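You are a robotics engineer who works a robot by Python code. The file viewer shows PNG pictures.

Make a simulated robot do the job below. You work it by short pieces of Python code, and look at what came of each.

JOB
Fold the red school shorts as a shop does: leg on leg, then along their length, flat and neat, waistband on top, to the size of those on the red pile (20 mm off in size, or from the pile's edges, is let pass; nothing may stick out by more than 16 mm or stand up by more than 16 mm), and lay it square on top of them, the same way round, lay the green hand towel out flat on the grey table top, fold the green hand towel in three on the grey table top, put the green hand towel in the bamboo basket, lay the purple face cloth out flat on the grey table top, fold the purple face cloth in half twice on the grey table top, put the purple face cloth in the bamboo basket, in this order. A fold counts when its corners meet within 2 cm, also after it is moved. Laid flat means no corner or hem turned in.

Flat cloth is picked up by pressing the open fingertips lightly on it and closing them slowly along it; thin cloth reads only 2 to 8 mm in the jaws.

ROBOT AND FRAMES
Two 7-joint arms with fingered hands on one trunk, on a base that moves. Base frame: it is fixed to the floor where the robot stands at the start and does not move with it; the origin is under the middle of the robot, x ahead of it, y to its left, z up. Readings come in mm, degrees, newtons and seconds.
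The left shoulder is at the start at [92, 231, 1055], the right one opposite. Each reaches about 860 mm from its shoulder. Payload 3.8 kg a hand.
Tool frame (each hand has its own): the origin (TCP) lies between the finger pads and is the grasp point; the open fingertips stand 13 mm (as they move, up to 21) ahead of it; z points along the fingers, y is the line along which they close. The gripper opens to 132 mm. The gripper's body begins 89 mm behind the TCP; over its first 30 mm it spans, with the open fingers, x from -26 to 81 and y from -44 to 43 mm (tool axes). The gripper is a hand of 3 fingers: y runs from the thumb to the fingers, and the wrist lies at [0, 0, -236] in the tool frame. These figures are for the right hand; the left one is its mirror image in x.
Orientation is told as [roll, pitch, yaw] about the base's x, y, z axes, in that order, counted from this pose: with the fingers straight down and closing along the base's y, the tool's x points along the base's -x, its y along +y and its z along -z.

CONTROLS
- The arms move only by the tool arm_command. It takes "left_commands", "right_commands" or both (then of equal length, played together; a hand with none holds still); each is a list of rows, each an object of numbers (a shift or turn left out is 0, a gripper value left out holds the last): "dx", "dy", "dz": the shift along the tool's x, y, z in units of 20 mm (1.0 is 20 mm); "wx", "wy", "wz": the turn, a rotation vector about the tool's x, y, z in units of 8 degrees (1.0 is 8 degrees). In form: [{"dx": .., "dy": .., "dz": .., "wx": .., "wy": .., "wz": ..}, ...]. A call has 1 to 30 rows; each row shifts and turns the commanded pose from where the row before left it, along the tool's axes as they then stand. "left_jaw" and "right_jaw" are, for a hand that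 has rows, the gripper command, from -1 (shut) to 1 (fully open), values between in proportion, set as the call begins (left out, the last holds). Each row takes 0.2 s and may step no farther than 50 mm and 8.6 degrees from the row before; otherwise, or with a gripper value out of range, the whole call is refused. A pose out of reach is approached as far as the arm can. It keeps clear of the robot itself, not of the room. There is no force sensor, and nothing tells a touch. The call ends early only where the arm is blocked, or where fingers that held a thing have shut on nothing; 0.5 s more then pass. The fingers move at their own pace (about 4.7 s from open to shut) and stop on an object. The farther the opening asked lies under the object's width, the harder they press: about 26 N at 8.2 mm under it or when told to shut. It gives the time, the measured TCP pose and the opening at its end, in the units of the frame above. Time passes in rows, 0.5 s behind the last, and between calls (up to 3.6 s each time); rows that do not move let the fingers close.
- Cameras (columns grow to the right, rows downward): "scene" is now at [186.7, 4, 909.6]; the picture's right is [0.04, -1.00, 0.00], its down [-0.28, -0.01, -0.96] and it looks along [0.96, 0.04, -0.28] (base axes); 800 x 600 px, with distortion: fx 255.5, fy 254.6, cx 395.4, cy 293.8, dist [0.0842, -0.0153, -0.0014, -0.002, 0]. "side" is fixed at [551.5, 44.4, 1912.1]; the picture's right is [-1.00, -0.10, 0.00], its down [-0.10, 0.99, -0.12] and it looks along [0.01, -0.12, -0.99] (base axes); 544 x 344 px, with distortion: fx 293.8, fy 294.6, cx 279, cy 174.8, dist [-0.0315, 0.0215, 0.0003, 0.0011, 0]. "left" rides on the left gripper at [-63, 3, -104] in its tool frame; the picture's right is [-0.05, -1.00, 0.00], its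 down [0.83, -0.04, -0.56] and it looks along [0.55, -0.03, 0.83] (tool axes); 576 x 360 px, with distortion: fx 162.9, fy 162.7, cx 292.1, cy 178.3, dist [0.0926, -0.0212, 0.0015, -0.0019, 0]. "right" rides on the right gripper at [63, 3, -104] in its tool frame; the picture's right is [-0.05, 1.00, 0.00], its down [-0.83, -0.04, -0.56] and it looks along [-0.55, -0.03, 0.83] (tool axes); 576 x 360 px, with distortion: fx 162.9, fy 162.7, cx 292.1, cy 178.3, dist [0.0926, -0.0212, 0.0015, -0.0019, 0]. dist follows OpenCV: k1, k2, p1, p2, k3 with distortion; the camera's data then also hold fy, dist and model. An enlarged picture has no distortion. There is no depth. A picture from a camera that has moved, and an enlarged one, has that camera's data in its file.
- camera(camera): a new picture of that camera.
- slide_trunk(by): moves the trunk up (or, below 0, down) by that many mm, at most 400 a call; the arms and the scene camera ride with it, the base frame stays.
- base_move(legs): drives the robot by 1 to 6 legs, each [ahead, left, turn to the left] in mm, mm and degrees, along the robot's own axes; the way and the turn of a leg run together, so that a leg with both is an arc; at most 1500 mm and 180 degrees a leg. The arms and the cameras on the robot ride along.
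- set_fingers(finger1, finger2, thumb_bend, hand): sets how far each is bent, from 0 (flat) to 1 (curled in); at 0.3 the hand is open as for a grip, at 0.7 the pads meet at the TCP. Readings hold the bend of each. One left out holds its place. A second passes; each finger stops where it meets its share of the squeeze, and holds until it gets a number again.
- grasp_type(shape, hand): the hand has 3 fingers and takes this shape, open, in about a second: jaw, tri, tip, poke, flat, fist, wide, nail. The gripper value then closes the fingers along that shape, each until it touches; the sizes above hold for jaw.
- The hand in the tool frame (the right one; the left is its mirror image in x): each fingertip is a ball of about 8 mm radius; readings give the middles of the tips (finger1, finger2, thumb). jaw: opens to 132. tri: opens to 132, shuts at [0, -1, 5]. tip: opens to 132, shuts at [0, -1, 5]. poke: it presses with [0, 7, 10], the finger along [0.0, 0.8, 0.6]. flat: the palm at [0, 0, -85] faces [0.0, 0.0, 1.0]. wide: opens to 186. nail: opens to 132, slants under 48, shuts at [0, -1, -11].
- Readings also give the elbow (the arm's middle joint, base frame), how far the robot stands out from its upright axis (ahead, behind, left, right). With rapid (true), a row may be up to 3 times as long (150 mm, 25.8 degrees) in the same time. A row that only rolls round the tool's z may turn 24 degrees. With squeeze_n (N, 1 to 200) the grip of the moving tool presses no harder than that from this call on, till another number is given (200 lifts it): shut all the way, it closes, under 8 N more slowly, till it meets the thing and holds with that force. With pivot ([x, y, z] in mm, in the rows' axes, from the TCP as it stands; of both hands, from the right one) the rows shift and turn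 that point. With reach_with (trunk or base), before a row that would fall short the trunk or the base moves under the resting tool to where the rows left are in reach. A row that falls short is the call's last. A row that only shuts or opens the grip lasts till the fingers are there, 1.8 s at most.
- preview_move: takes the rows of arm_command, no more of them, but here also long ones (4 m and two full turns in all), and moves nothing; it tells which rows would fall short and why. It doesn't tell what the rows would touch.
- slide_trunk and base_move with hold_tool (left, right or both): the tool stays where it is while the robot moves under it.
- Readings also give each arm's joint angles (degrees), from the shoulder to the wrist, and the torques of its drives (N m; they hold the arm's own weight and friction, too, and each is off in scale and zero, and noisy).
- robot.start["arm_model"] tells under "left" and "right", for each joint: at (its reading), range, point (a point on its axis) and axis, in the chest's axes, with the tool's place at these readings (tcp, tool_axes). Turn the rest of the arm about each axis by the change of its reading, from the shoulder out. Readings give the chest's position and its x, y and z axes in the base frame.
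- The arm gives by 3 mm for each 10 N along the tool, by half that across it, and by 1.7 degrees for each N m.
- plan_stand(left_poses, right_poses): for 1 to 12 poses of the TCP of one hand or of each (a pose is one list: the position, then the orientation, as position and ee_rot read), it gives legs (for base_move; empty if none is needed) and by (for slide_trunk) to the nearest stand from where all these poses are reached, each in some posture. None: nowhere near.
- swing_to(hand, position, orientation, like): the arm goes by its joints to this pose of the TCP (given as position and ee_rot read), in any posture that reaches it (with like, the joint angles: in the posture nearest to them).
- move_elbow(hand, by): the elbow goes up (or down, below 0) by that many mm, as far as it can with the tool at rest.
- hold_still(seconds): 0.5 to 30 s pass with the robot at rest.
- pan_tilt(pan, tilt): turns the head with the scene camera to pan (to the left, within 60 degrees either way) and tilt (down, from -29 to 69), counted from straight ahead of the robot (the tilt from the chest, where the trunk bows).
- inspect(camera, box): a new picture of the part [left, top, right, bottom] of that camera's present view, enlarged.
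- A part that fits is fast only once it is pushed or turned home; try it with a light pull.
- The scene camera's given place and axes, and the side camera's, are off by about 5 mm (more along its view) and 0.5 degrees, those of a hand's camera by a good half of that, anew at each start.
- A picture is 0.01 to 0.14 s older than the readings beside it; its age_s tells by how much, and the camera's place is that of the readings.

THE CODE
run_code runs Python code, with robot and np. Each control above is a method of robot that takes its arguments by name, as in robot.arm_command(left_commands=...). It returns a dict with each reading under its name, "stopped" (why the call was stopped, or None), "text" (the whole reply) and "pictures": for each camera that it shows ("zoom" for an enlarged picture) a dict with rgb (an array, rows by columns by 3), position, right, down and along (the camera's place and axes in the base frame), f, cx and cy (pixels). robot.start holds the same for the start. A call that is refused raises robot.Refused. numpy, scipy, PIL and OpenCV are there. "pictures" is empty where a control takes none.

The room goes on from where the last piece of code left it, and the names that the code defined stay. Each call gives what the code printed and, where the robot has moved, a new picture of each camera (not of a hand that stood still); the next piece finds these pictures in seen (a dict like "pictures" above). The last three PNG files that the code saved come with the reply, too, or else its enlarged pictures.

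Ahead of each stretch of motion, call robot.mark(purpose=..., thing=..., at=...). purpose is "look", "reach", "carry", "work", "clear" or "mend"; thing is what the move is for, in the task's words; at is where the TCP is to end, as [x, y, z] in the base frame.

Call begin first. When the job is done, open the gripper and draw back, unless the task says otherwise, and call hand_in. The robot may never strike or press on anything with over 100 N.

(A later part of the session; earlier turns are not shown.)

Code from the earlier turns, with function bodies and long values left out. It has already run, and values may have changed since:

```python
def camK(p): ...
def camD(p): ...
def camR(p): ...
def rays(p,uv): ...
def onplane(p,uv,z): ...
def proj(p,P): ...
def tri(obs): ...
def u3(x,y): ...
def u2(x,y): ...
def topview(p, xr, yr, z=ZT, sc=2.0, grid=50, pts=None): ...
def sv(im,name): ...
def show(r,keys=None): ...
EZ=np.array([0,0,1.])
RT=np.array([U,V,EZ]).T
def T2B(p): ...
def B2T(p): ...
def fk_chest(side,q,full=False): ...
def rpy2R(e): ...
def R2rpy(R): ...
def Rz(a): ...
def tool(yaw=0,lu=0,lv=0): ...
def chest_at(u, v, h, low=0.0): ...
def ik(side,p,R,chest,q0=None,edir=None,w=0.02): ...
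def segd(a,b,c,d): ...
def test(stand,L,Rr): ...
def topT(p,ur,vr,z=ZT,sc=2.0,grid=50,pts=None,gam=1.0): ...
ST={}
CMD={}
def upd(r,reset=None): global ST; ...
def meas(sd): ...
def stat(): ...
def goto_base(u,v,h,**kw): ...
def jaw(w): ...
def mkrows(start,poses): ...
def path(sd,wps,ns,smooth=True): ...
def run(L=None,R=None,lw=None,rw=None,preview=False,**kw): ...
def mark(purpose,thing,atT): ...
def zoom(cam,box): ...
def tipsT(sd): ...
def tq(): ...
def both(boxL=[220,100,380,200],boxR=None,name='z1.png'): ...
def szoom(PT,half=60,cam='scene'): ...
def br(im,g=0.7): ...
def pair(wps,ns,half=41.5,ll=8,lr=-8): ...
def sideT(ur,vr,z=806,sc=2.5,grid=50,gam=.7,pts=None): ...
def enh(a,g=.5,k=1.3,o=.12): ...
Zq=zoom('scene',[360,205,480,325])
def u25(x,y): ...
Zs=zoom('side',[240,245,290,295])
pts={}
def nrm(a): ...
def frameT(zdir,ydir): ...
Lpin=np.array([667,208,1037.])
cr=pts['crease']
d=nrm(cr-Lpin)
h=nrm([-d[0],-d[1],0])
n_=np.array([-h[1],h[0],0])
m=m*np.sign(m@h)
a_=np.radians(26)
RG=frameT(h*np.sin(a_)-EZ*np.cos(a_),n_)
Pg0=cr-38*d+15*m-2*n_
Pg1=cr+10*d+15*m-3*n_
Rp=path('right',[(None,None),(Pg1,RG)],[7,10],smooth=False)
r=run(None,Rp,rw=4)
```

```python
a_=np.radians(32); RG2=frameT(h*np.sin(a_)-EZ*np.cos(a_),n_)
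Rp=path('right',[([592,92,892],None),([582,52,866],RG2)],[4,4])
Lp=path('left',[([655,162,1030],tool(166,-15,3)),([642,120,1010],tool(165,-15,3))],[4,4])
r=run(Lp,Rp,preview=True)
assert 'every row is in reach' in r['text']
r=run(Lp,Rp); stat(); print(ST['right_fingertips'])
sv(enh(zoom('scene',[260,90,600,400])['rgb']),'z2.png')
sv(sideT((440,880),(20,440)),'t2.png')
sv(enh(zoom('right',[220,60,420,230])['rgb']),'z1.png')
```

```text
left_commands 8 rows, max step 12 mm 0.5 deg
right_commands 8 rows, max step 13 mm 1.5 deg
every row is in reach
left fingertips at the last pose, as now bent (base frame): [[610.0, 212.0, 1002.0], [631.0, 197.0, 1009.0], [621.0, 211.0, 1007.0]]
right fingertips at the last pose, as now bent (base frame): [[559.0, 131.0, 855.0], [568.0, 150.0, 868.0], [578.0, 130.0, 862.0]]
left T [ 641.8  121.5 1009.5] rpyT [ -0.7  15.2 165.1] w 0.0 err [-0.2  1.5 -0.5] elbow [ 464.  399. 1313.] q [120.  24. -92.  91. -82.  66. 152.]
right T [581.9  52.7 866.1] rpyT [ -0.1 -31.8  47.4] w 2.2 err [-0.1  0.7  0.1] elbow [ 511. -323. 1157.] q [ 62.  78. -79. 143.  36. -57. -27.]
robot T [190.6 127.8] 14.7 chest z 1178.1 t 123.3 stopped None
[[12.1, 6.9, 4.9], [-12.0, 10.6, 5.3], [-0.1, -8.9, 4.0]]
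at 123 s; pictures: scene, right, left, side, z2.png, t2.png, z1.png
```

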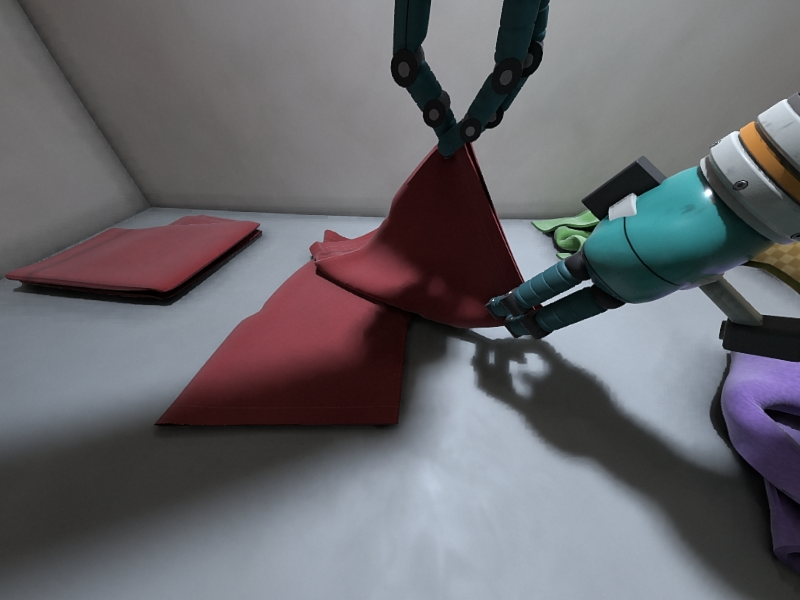

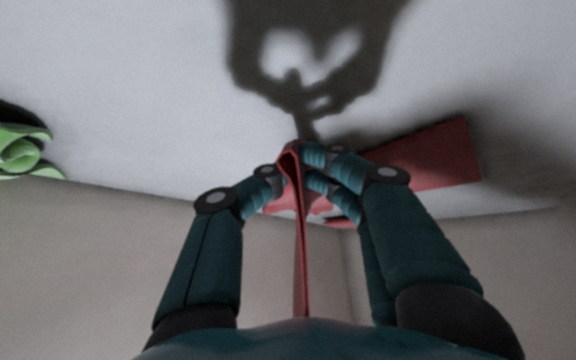

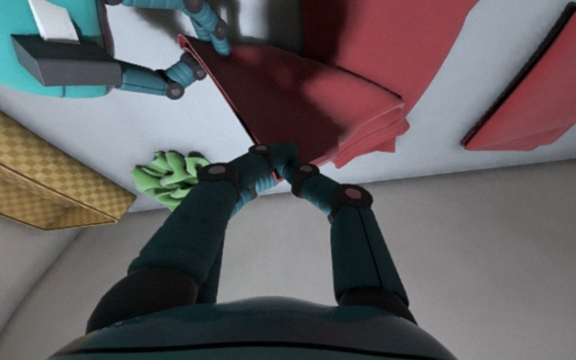

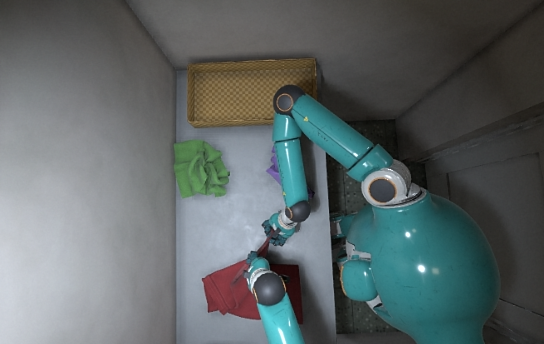

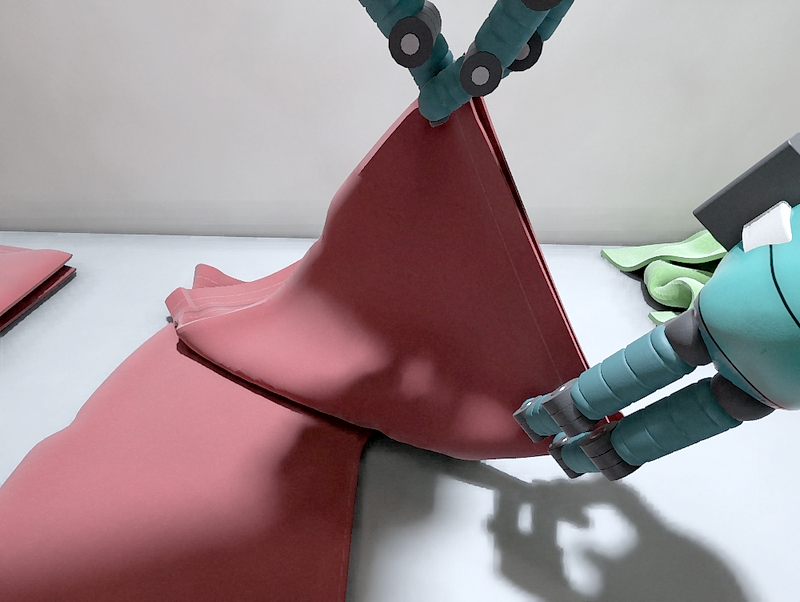

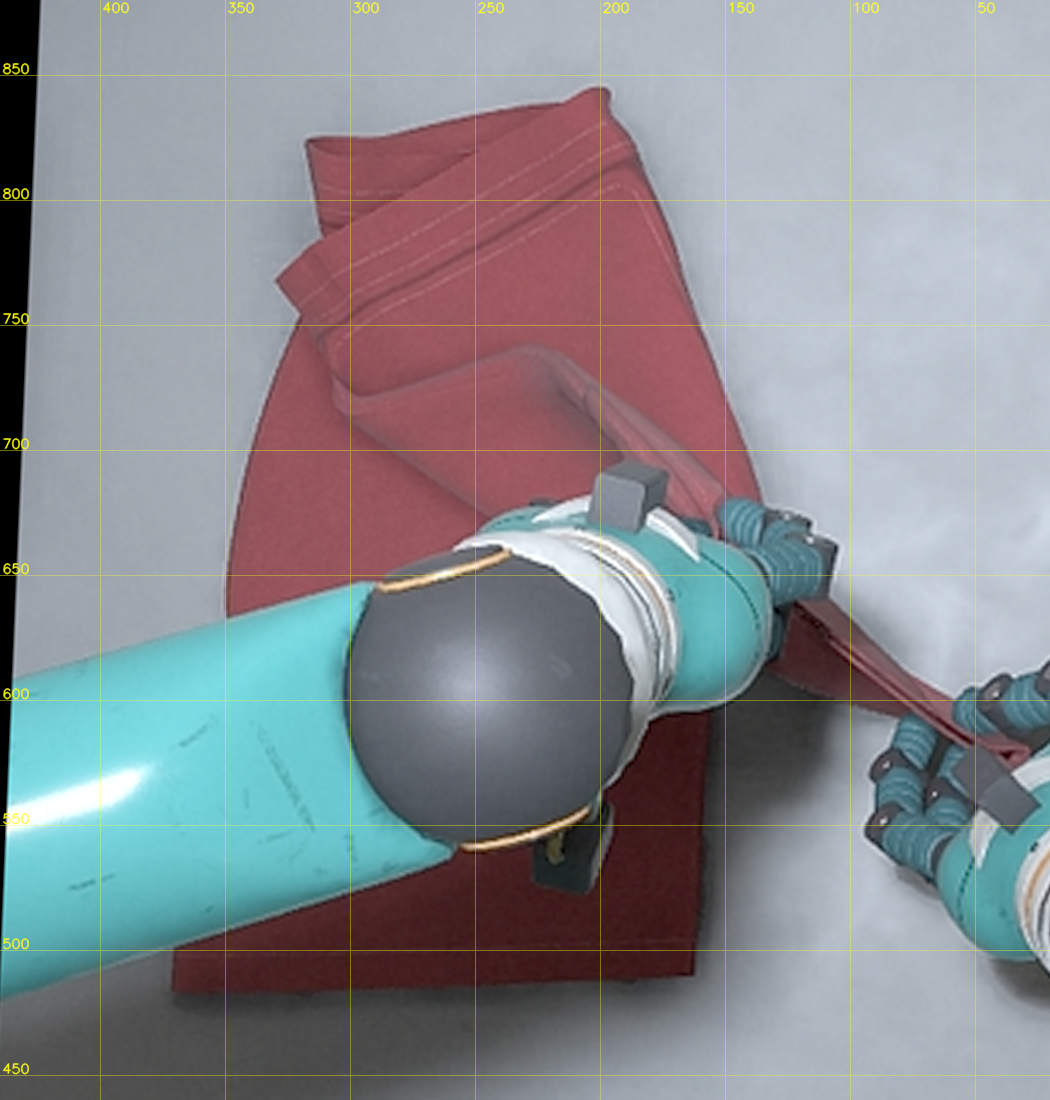

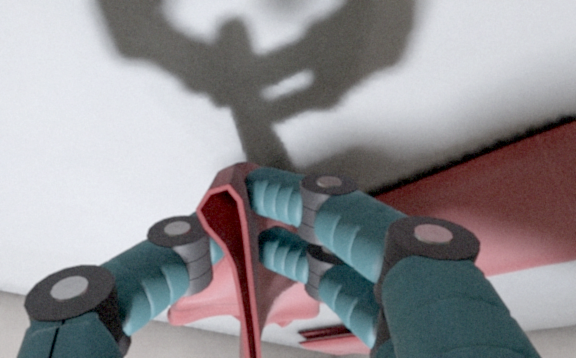

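```python
Rp=path('right',[([556,100,882],tool(60,-16,-16)),([526,160,864],tool(80,-12,-8)),([514,180,836],tool(90,-10,-4))],[5,6,5])
Lp=path('left',[([590,205,1015],tool(170,-8,3)),([520,305,945],tool(176,-2,3)),([490,352,848],tool(181,0,5))],[5,6,5])
r=run(Lp,Rp,preview=True)
assert 'every row is in reach' in r['text']
r=run(Lp,Rp); stat(); print(ST['right_fingertips'])
sv(enh(zoom('scene',[120,190,480,460])['rgb']),'z2.png')
sv(sideT((440,880),(80,440)),'t2.png')
sv(enh(np.hstack([zoom('left',[100,80,400,268])['rgb'],zoom('right',[100,40,480,278])['rgb']])),'z1.png')
```

```text
left_commands 16 rows, max step 26 mm 1.7 deg
right_commands 16 rows, max step 13 mm 3.7 deg
every row is in reach
left fingertips at the last pose, as now bent (base frame): [[425.0, 416.0, 842.0], [450.0, 408.0, 844.0], [436.0, 419.0, 844.0]]
right fingertips at the last pose, as now bent (base frame): [[480.0, 238.0, 829.0], [472.0, 261.0, 829.0], [493.0, 252.0, 833.0]]
left T [489.5 352.2 847.7] rpyT [   5.2   -0.2 -178.7] w 0.0 err [-0.5  0.2 -0.3] elbow [ 379.  602. 1240.] q [ 100.   59. -107.  124.  -96.   54.  161.]
right T [514.  180.4 835.4] rpyT [-10.1  -3.7  90.4] w 2.0 err [ 0.   0.4 -0.6] elbow [ 603.  -98. 1129.] q [ 84.  36. -87. 125.  61. -82. -56.]
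robot T [190.6 127.8] 14.7 chest z 1177.1 t 127.0 stopped None
[[11.6, 7.6, 4.6], [-12.0, 10.6, 5.3], [-0.1, -8.9, 4.0]]
at 127 s; pictures: scene, right, left, side, z2.png, t2.png, z1.png
```

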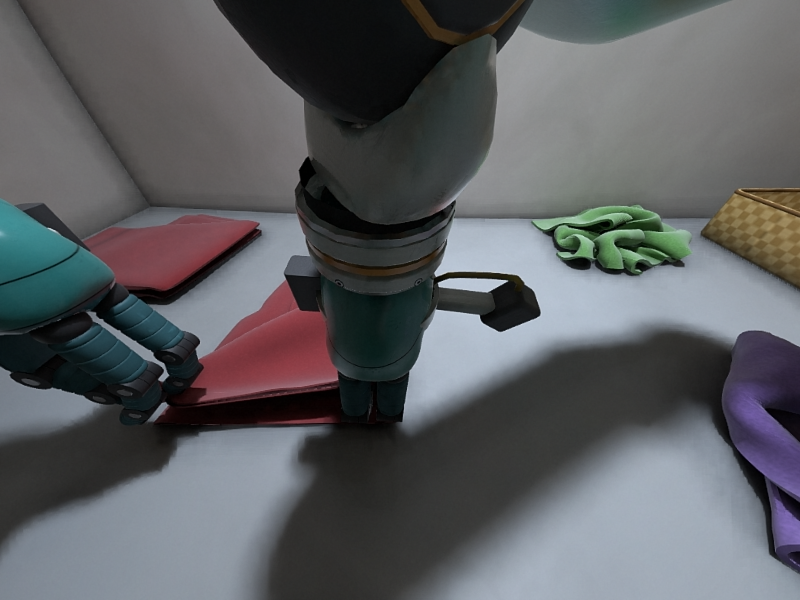

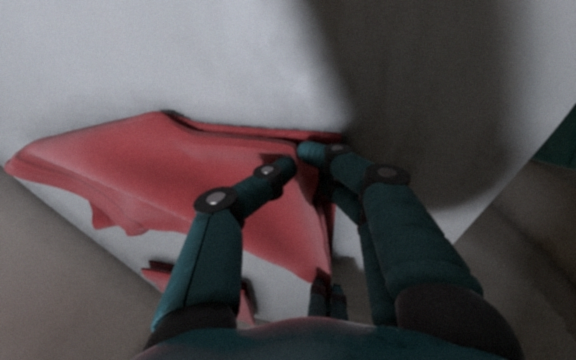

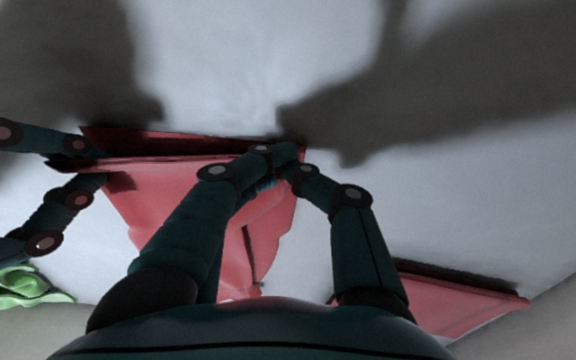

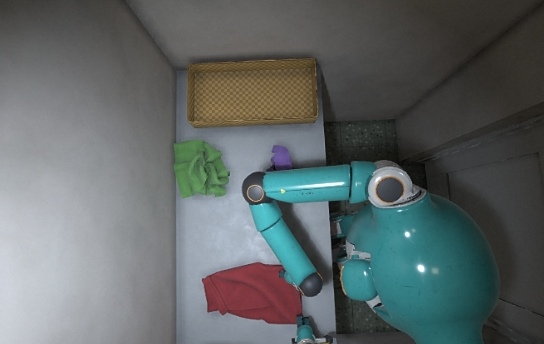

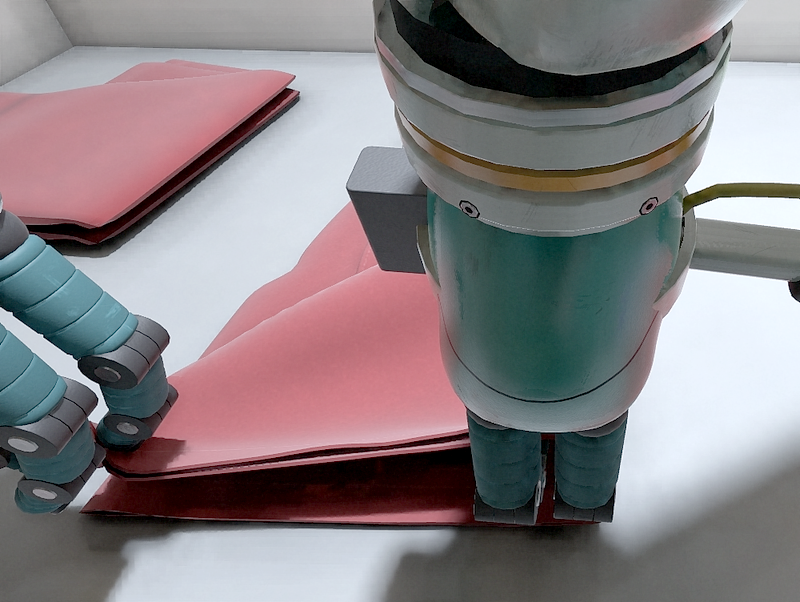

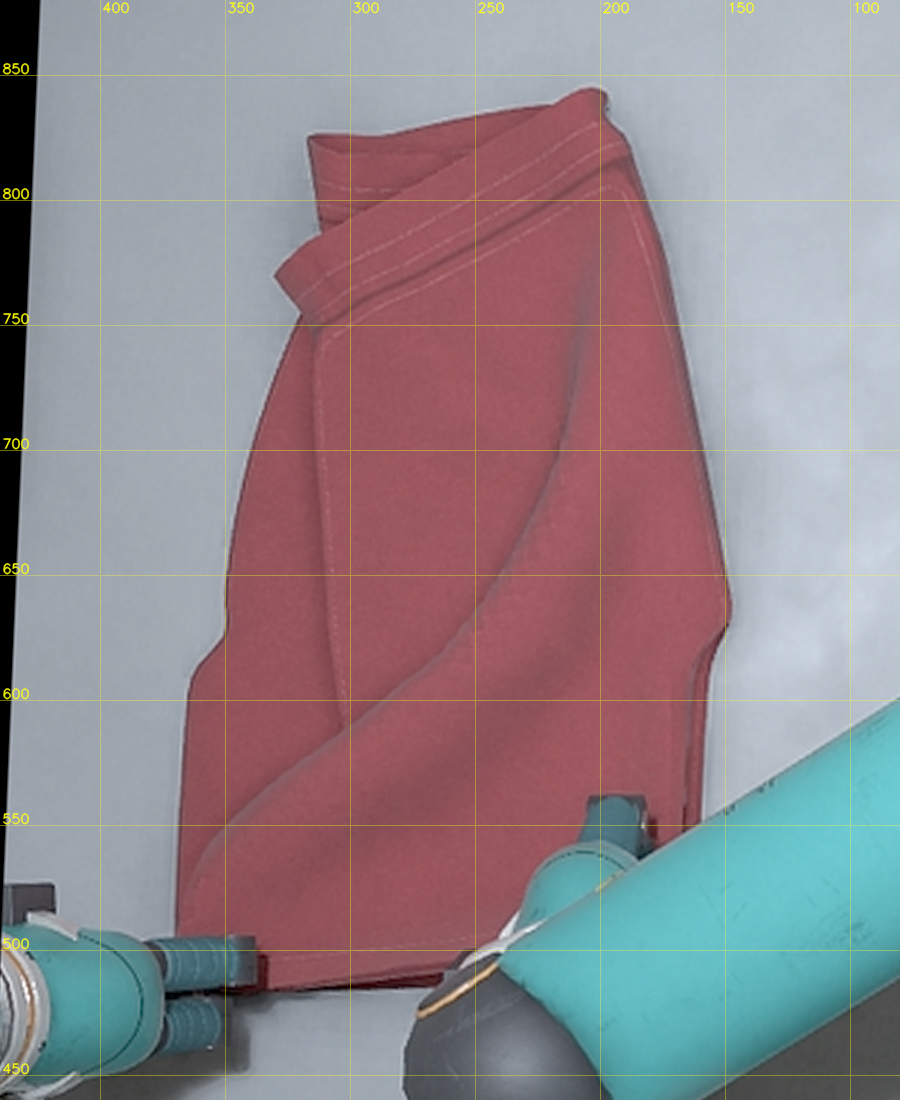

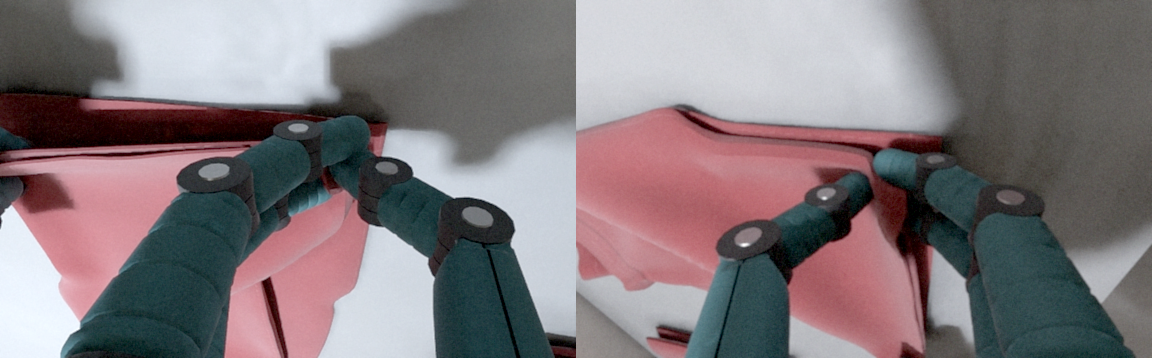

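```python
Rp=path('right',[([513,177,828],None)],[2]); r=run(None,Rp)
Rp=path('right',[([499,177,830],None),([492,175,855],None),([540,180,905],tool(80,-8,-4)),([700,270,895],tool(55,-5,-3)),([762,312,862],tool(40,-3,-3))],[6,2,3,6,4])
r=run(None,Rp,preview=True)
assert 'every row is in reach' in r['text']
r=run(None,Rp,rw=38); stat()
sv(enh(zoom('scene',[120,190,480,460])['rgb']),'z2.png')
zr=zoom('right',[150,40,450,228]); sv(enh(zr['rgb']),'z1.png')
sv(topT(zr,(700,860),(240,400),z=812,sc=5,grid=20,pts=tipsT('right'),gam=.6),'t1.png')
```

```text
right_commands 21 rows, max step 36 mm 4.2 deg
every row is in reach
right fingertips at the last pose, as now bent (base frame): [[697.0, 413.0, 856.0], [711.0, 432.0, 857.0], [718.0, 410.0, 857.0]]
left T [489.6 351.9 847.7] rpyT [   5.1   -0.2 -178.8] w 0.0 err [-0.4 -0.1 -0.3] elbow [ 379.  602. 1240.] q [  99.   59. -107.  124.  -96.   54.  161.]
right T [761.  312.7 861.4] rpyT [ 0.4 -4.3 40. ] w 38.3 err [-1.   0.7 -0.6] elbow [ 557.   74. 1139.] q [ 93.   6. -72.  29.  83. -78. -74.]
robot T [190.6 127.8] 14.7 chest z 1177.5 t 132.7 stopped None
at 133 s; pictures: scene, right, side, z2.png, z1.png, t1.png
```

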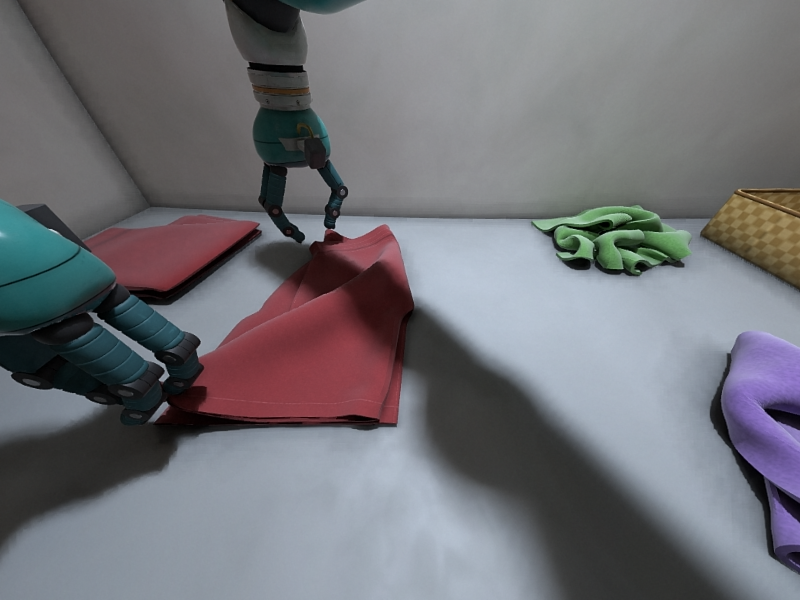

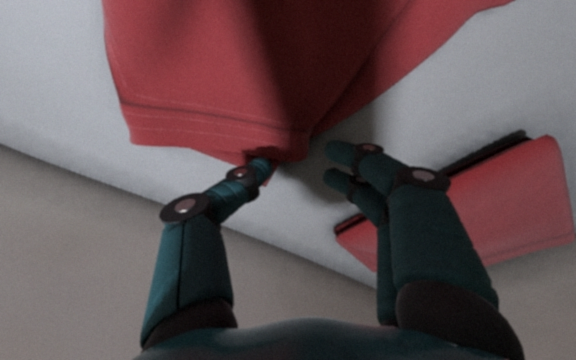

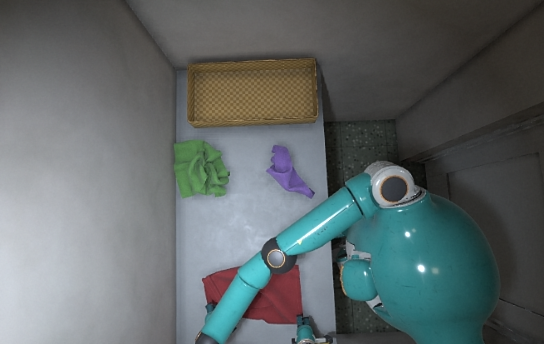

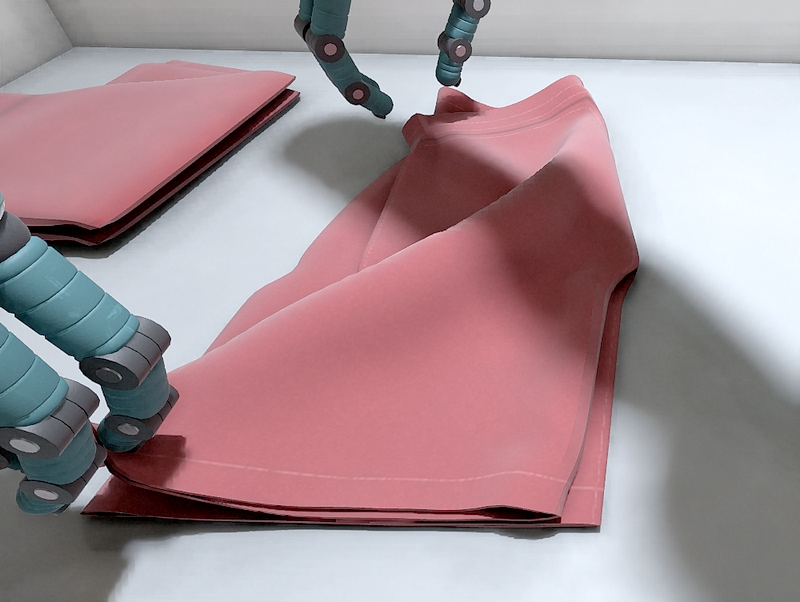

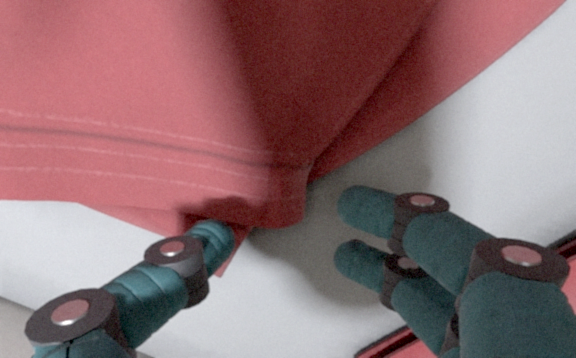

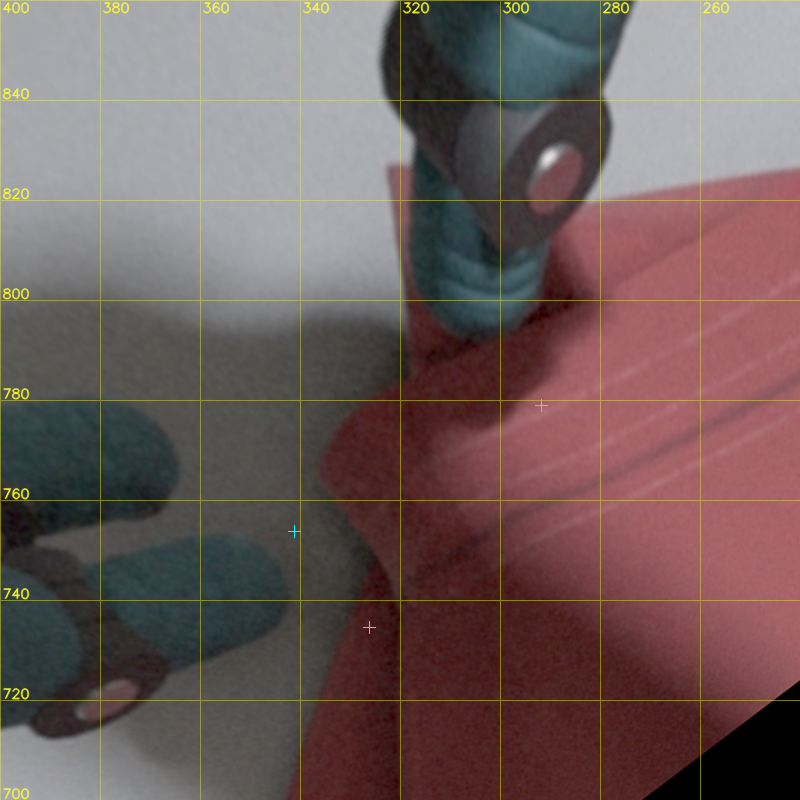

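```python
Rp=path('right',[([766,319,842],tool(28,-1,-2)),([766,319,826.5],None)],[3,2])
r=run(None,Rp); stat()
Rp=path('right',[([767,317,827],None),(None,None)],[6,2],smooth=False)
r=run(None,Rp,rw=2.5,squeeze_n=8); print(ST['right_fingertips'])
Rp=path('right',[([772,317,848],tool(24,-5,-2)),([792,314,868],tool(18,-12,0))],[2,3])
r=run(None,Rp); stat(); print(ST['right_fingertips'])
sv(enh(zoom('scene',[180,170,440,370])['rgb']),'z2.png')
zr=zoom('right',[150,40,450,228]); sv(enh(zr['rgb']),'z1.png')
```

```text
left T [489.8 352.  847.5] rpyT [   5.1   -0.2 -178.7] w 0.0 err [-0.2 -0.  -0.5] elbow [ 379.  602. 1240.] q [  99.   59. -107.  124.  -96.   54.  161.]
right T [763.1 315.6 854.5] rpyT [ 0.6 -3.4 35.9] w 38.3 err [-2.9 -3.4 28. ] elbow [ 526.  117. 1139.] q [ 95.  -3. -71.  10.  84. -78. -80.]
robot T [190.6 127.8] 14.7 chest z 1177.3 t 133.5 stopped None
[[12.3, 3.1, 5.2], [-11.5, 2.8, 5.2], [0.1, -5.6, 3.5]]
left T [489.5 352.2 847.4] rpyT [   5.1   -0.2 -178.7] w 0.0 err [-0.5  0.2 -0.6] elbow [ 379.  602. 1240.] q [  99.   59. -107.  124.  -96.   54.  161.]
right T [788.9 313.8 897.8] rpyT [ -4.  -13.4  26.6] w 0.0 err [-3.1 -0.2 29.8] elbow [ 572.   54. 1159.] q [ 96.  12. -76.  41.  77. -76. -51.]
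robot T [190.6 127.8] 14.7 chest z 1177.1 t 138.2 stopped None
[[12.3, 3.1, 5.2], [-11.5, 2.8, 5.2], [0.1, -5.6, 3.5]]
at 138 s; pictures: scene, right, side, z2.png, z1.png
```

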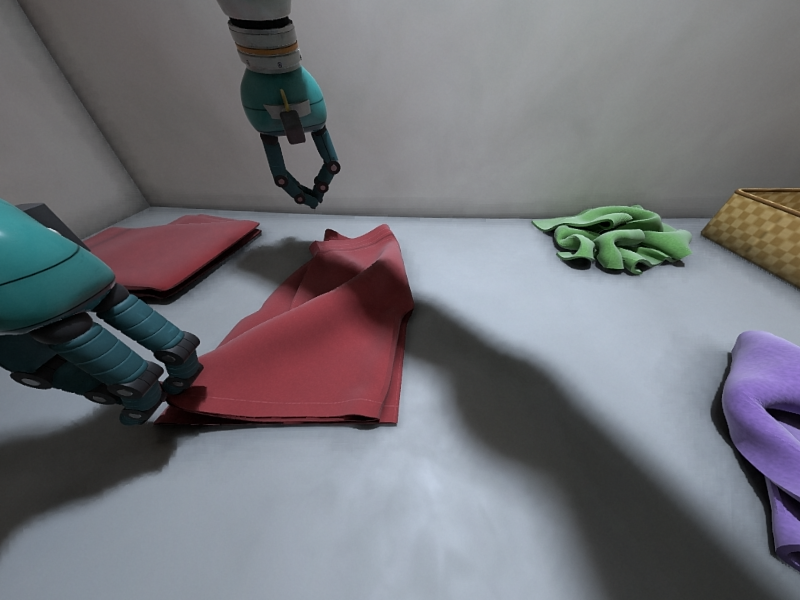

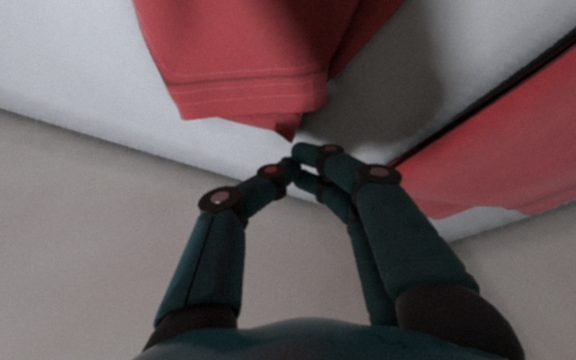

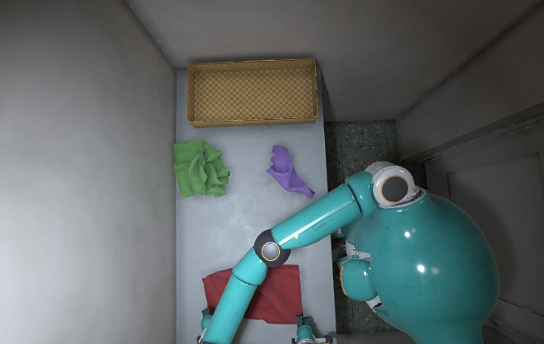

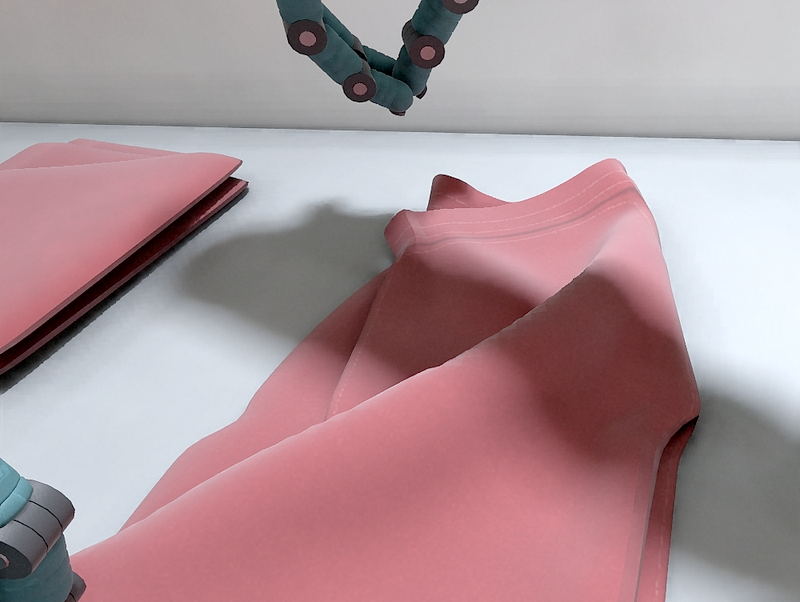

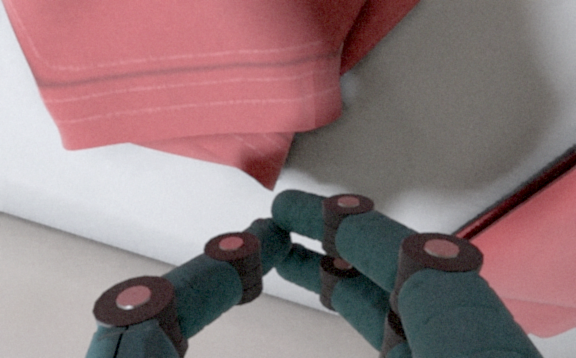

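```python
_run=run
def run(L=None,R=None,lw=None,rw=None,preview=False,tol=9,**kw):
    if preview: return _run(L,R,preview=True)
    import io,contextlib
    b=io.StringIO()
    with contextlib.redirect_stdout(b): p=_run(L,R,preview=True)
    if 'every row is in reach' not in p['text']:
        print(b.getvalue()); raise RuntimeError('out of reach')
    r=_run(L,R,lw,rw,**kw)
    bad=[sd for sd,S in(('left',L),('right',R)) if S and np.linalg.norm(meas(sd)[0]-S[-1][0])>tol]
    if bad or r['stopped']:
        print(r['text'][:300]); print([ (k,v) for k,v in r.items() if not k.startswith(('left_','right_')) and k not in('pictures','text')]); stat()
        for sd in bad: CMD[sd]=meas(sd)
        raise RuntimeError('did not arrive')
    return r
CMD['right']=meas('right')
Rp=path('right',[([770,318,865],tool(28,-10,-7)),([766,319,845],None),([766,319,827.5],None)],[4,3,3])
r=run(None,Rp,rw=38); stat()
Rp=path('right',[([767,317,828],None),(None,None)],[6,2],smooth=False)
r=run(None,Rp,rw=2.5,squeeze_n=8); print(ST['right_fingertips'])
Rp=path('right',[([772,317,848],tool(24,-12,-5)),([792,314,868],tool(18,-18,-2))],[2,3])
r=run(None,Rp); stat(); print(ST['right_fingertips'])
sv(enh(zoom('scene',[180,170,440,370])['rgb']),'z2.png')
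zr=zoom('right',[150,40,450,228]); sv(enh(zr['rgb']),'z1.png')
```

```text
left T [489.5 352.3 847.6] rpyT [   5.1   -0.2 -178.7] w 0.0 err [-0.5  0.3 -0.4] elbow [ 379.  602. 1240.] q [  99.   59. -107.  124.  -96.   54.  161.]
right T [765.1 319.1 827.7] rpyT [  1.4 -11.8  27.9] w 38.8 err [-0.9  0.1  0.2] elbow [ 570.   43. 1120.] q [ 88.  11. -77.  43.  78. -68. -53.]
robot T [190.6 127.8] 14.7 chest z 1177.7 t 140.6 stopped None
[[11.5, 0.3, 4.6], [-12.3, 0.9, 5.8], [-0.4, -3.6, 3.4]]
left T [489.5 352.2 847.5] rpyT [   5.1   -0.2 -178.7] w 0.0 err [-0.5  0.2 -0.5] elbow [ 379.  602. 1240.] q [  99.   59. -107.  124.  -96.   54.  161.]
right T [791.5 313.5 867.5] rpyT [ -3.8 -17.4  18.5] w 0.0 err [-0.5 -0.5 -0.5] elbow [ 570.   52. 1143.] q [ 93.  11. -79.  43.  72. -72. -39.]
robot T [190.6 127.8] 14.7 chest z 1177.7 t 145.9 stopped None
[[11.7, 2.8, 5.0], [-12.0, 4.3, 5.8], [0.4, -4.8, 3.5]]
at 147 s; pictures: scene, right, side, z2.png, z1.png
```

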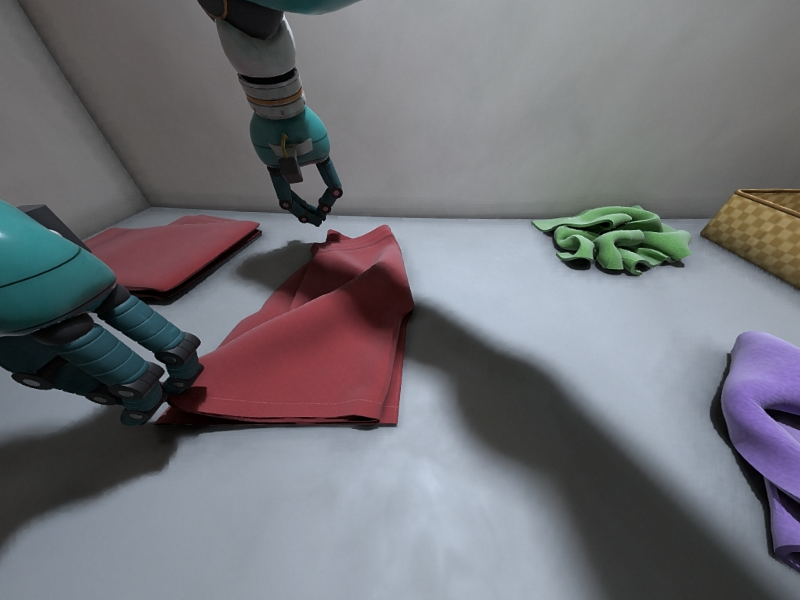

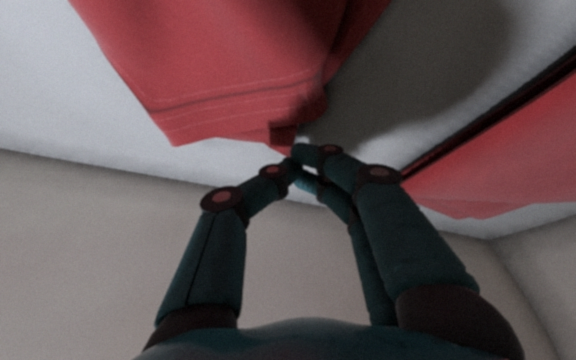

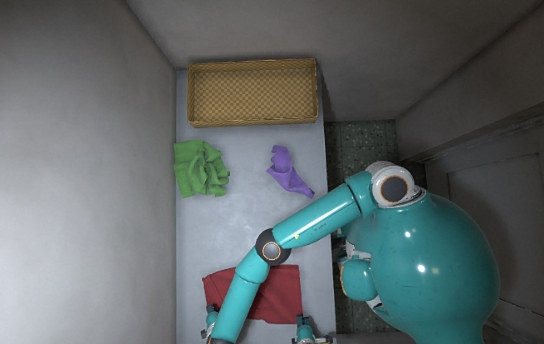

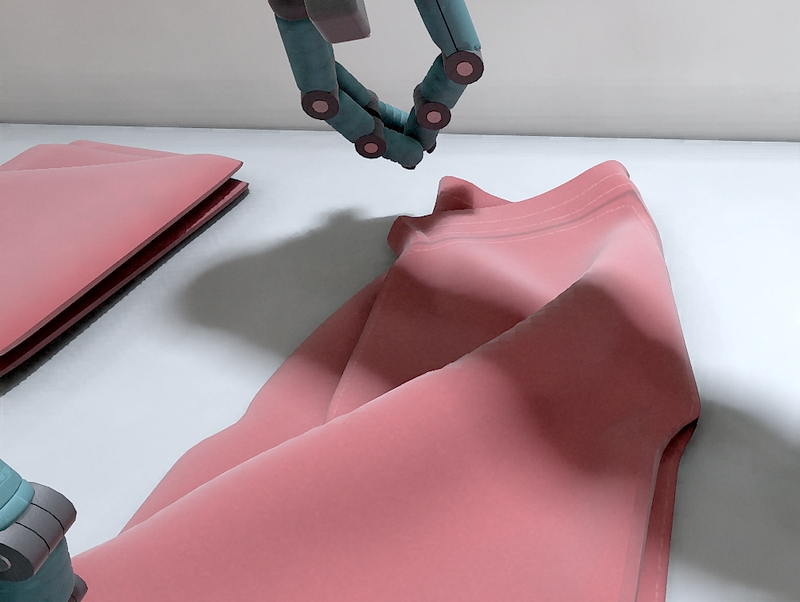

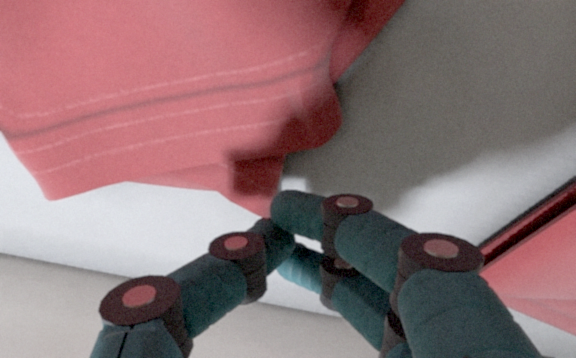

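```python
Rp=path('right',[([770,320,858],tool(28,-7.5,-4)),([766,320,840],None),([766,320,822],None)],[4,3,3])
r=run(None,Rp,rw=38); stat()
sv(enh(zoom('right',[220,100,380,220])['rgb']),'z3.png')
Rp=path('right',[([764,324,822.5],None),(None,None)],[6,2],smooth=False)
r=run(None,Rp,rw=2.5,squeeze_n=8); print(ST['right_fingertips'])
Rp=path('right',[([768,322,845],tool(26,-10,-4))],[3])
r=run(None,Rp); stat(); print(ST['right_fingertips'])
sv(enh(zoom('scene',[250,190,410,310])['rgb']),'z2.png')
zr=zoom('right',[200,80,400,220]); sv(enh(zr['rgb']),'z1.png')
```

```text
left T [489.5 352.3 847.6] rpyT [   5.1   -0.2 -178.7] w 0.0 err [-0.5  0.3 -0.4] elbow [ 379.  602. 1240.] q [  99.   59. -107.  124.  -96.   54.  161.]
right T [764.9 320.1 822.3] rpyT [-0.3 -8.  27.9] w 37.6 err [-1.1  0.1  0.3] elbow [ 547.   82. 1118.] q [ 90.   3. -74.  27.  79. -72. -61.]
robot T [190.6 127.8] 14.7 chest z 1177.7 t 150.4 stopped None
[[12.1, 5.1, 7.4], [-12.0, 4.1, 5.4], [-0.2, -8.9, 4.7]]
left T [489.7 352.3 847.7] rpyT [   5.1   -0.1 -178.7] w 0.0 err [-0.3  0.3 -0.3] elbow [ 379.  602. 1240.] q [  99.   59. -107.  124.  -96.   54.  161.]
right T [767.1 321.4 845.2] rpyT [ -0.9 -10.2  26.2] w 0.0 err [-0.9 -0.6  0.2] elbow [ 561.   64. 1128.] q [ 91.   8. -75.  36.  77. -73. -53.]
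robot T [190.6 127.8] 14.7 chest z 1177.7 t 155.9 stopped None
[[12.1, 5.1, 7.4], [-12.0, 4.1, 5.4], [-0.2, -8.9, 4.7]]
at 156 s; pictures: scene, right, side, z3.png, z2.png, z1.png
```

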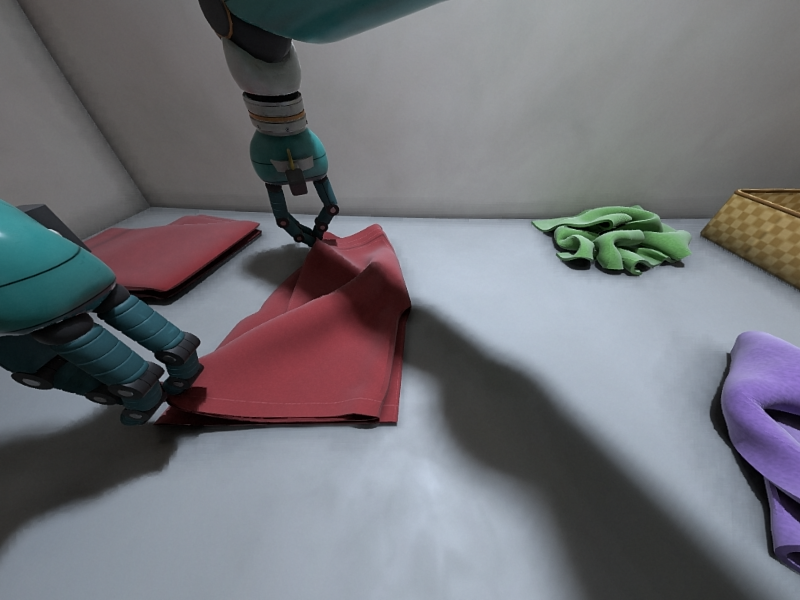

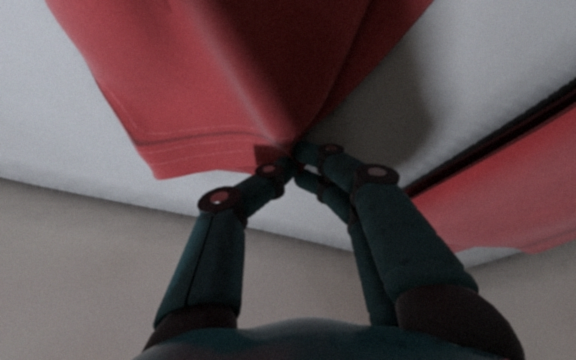

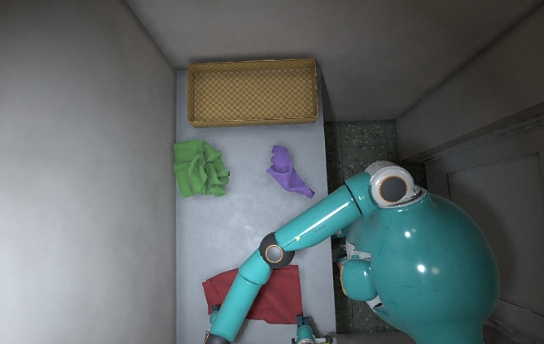

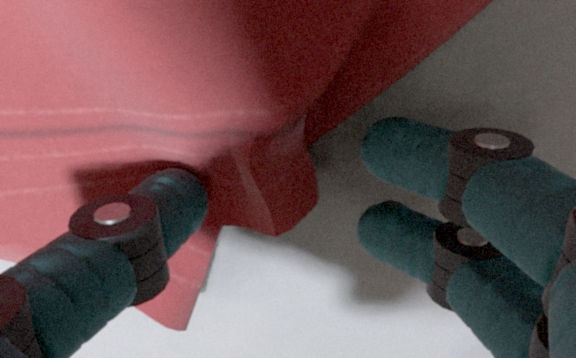

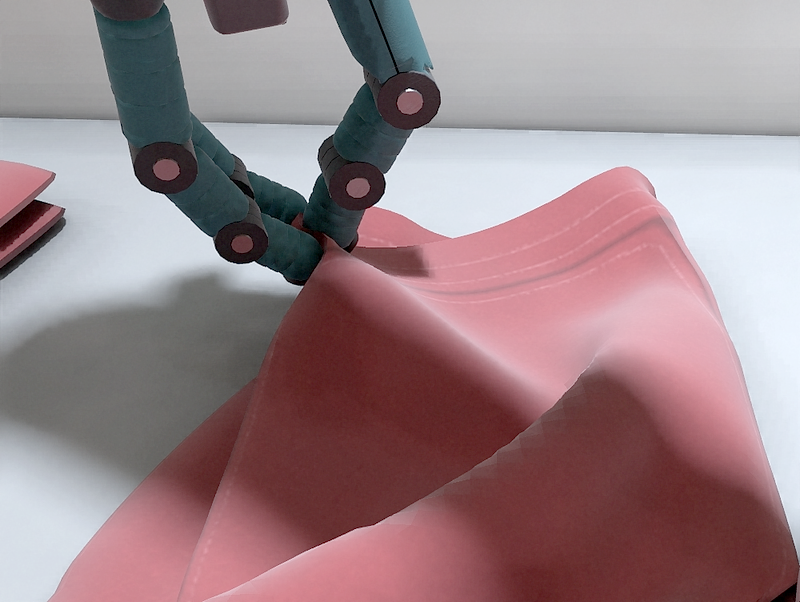

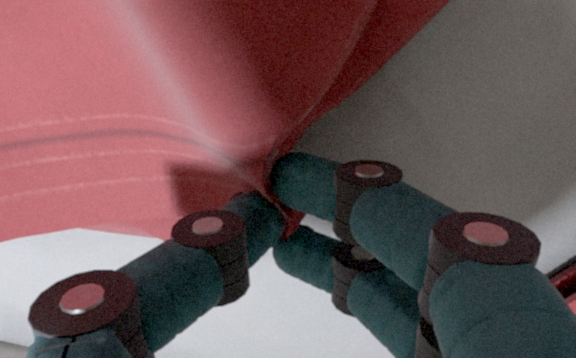

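```python
Rp=path('right',[([800,308,875],tool(16,-20,-2)),([832,296,872],tool(10,-27,2))],[4,4])
Lp=path('left',[([490,350,865],None),([488,352,862],None)],[4,4])
r=run(Lp,Rp); stat()
sv(enh(zoom('scene',[120,170,480,460])['rgb']),'z2.png')
sv(sideT((440,900),(80,440)),'t2.png')
sv(enh(zoom('right',[120,0,460,220])['rgb']),'z1.png')
```

```text
left T [488.2 352.3 862.2] rpyT [   5.1   -0.1 -178.7] w 0.0 err [0.2 0.3 0.2] elbow [ 374.  605. 1249.] q [ 101.   60. -106.  125.  -94.   55.  160.]
right T [830.5 295.7 871.9] rpyT [ -7.2 -25.8  11.7] w 0.0 err [-1.5 -0.3 -0.1] elbow [ 568.   56. 1143.] q [ 94.  10. -83.  41.  66. -70. -29.]
robot T [190.6 127.8] 14.7 chest z 1177.4 t 158.0 stopped None
at 158 s; pictures: scene, right, left, side, z2.png, t2.png, z1.png
```

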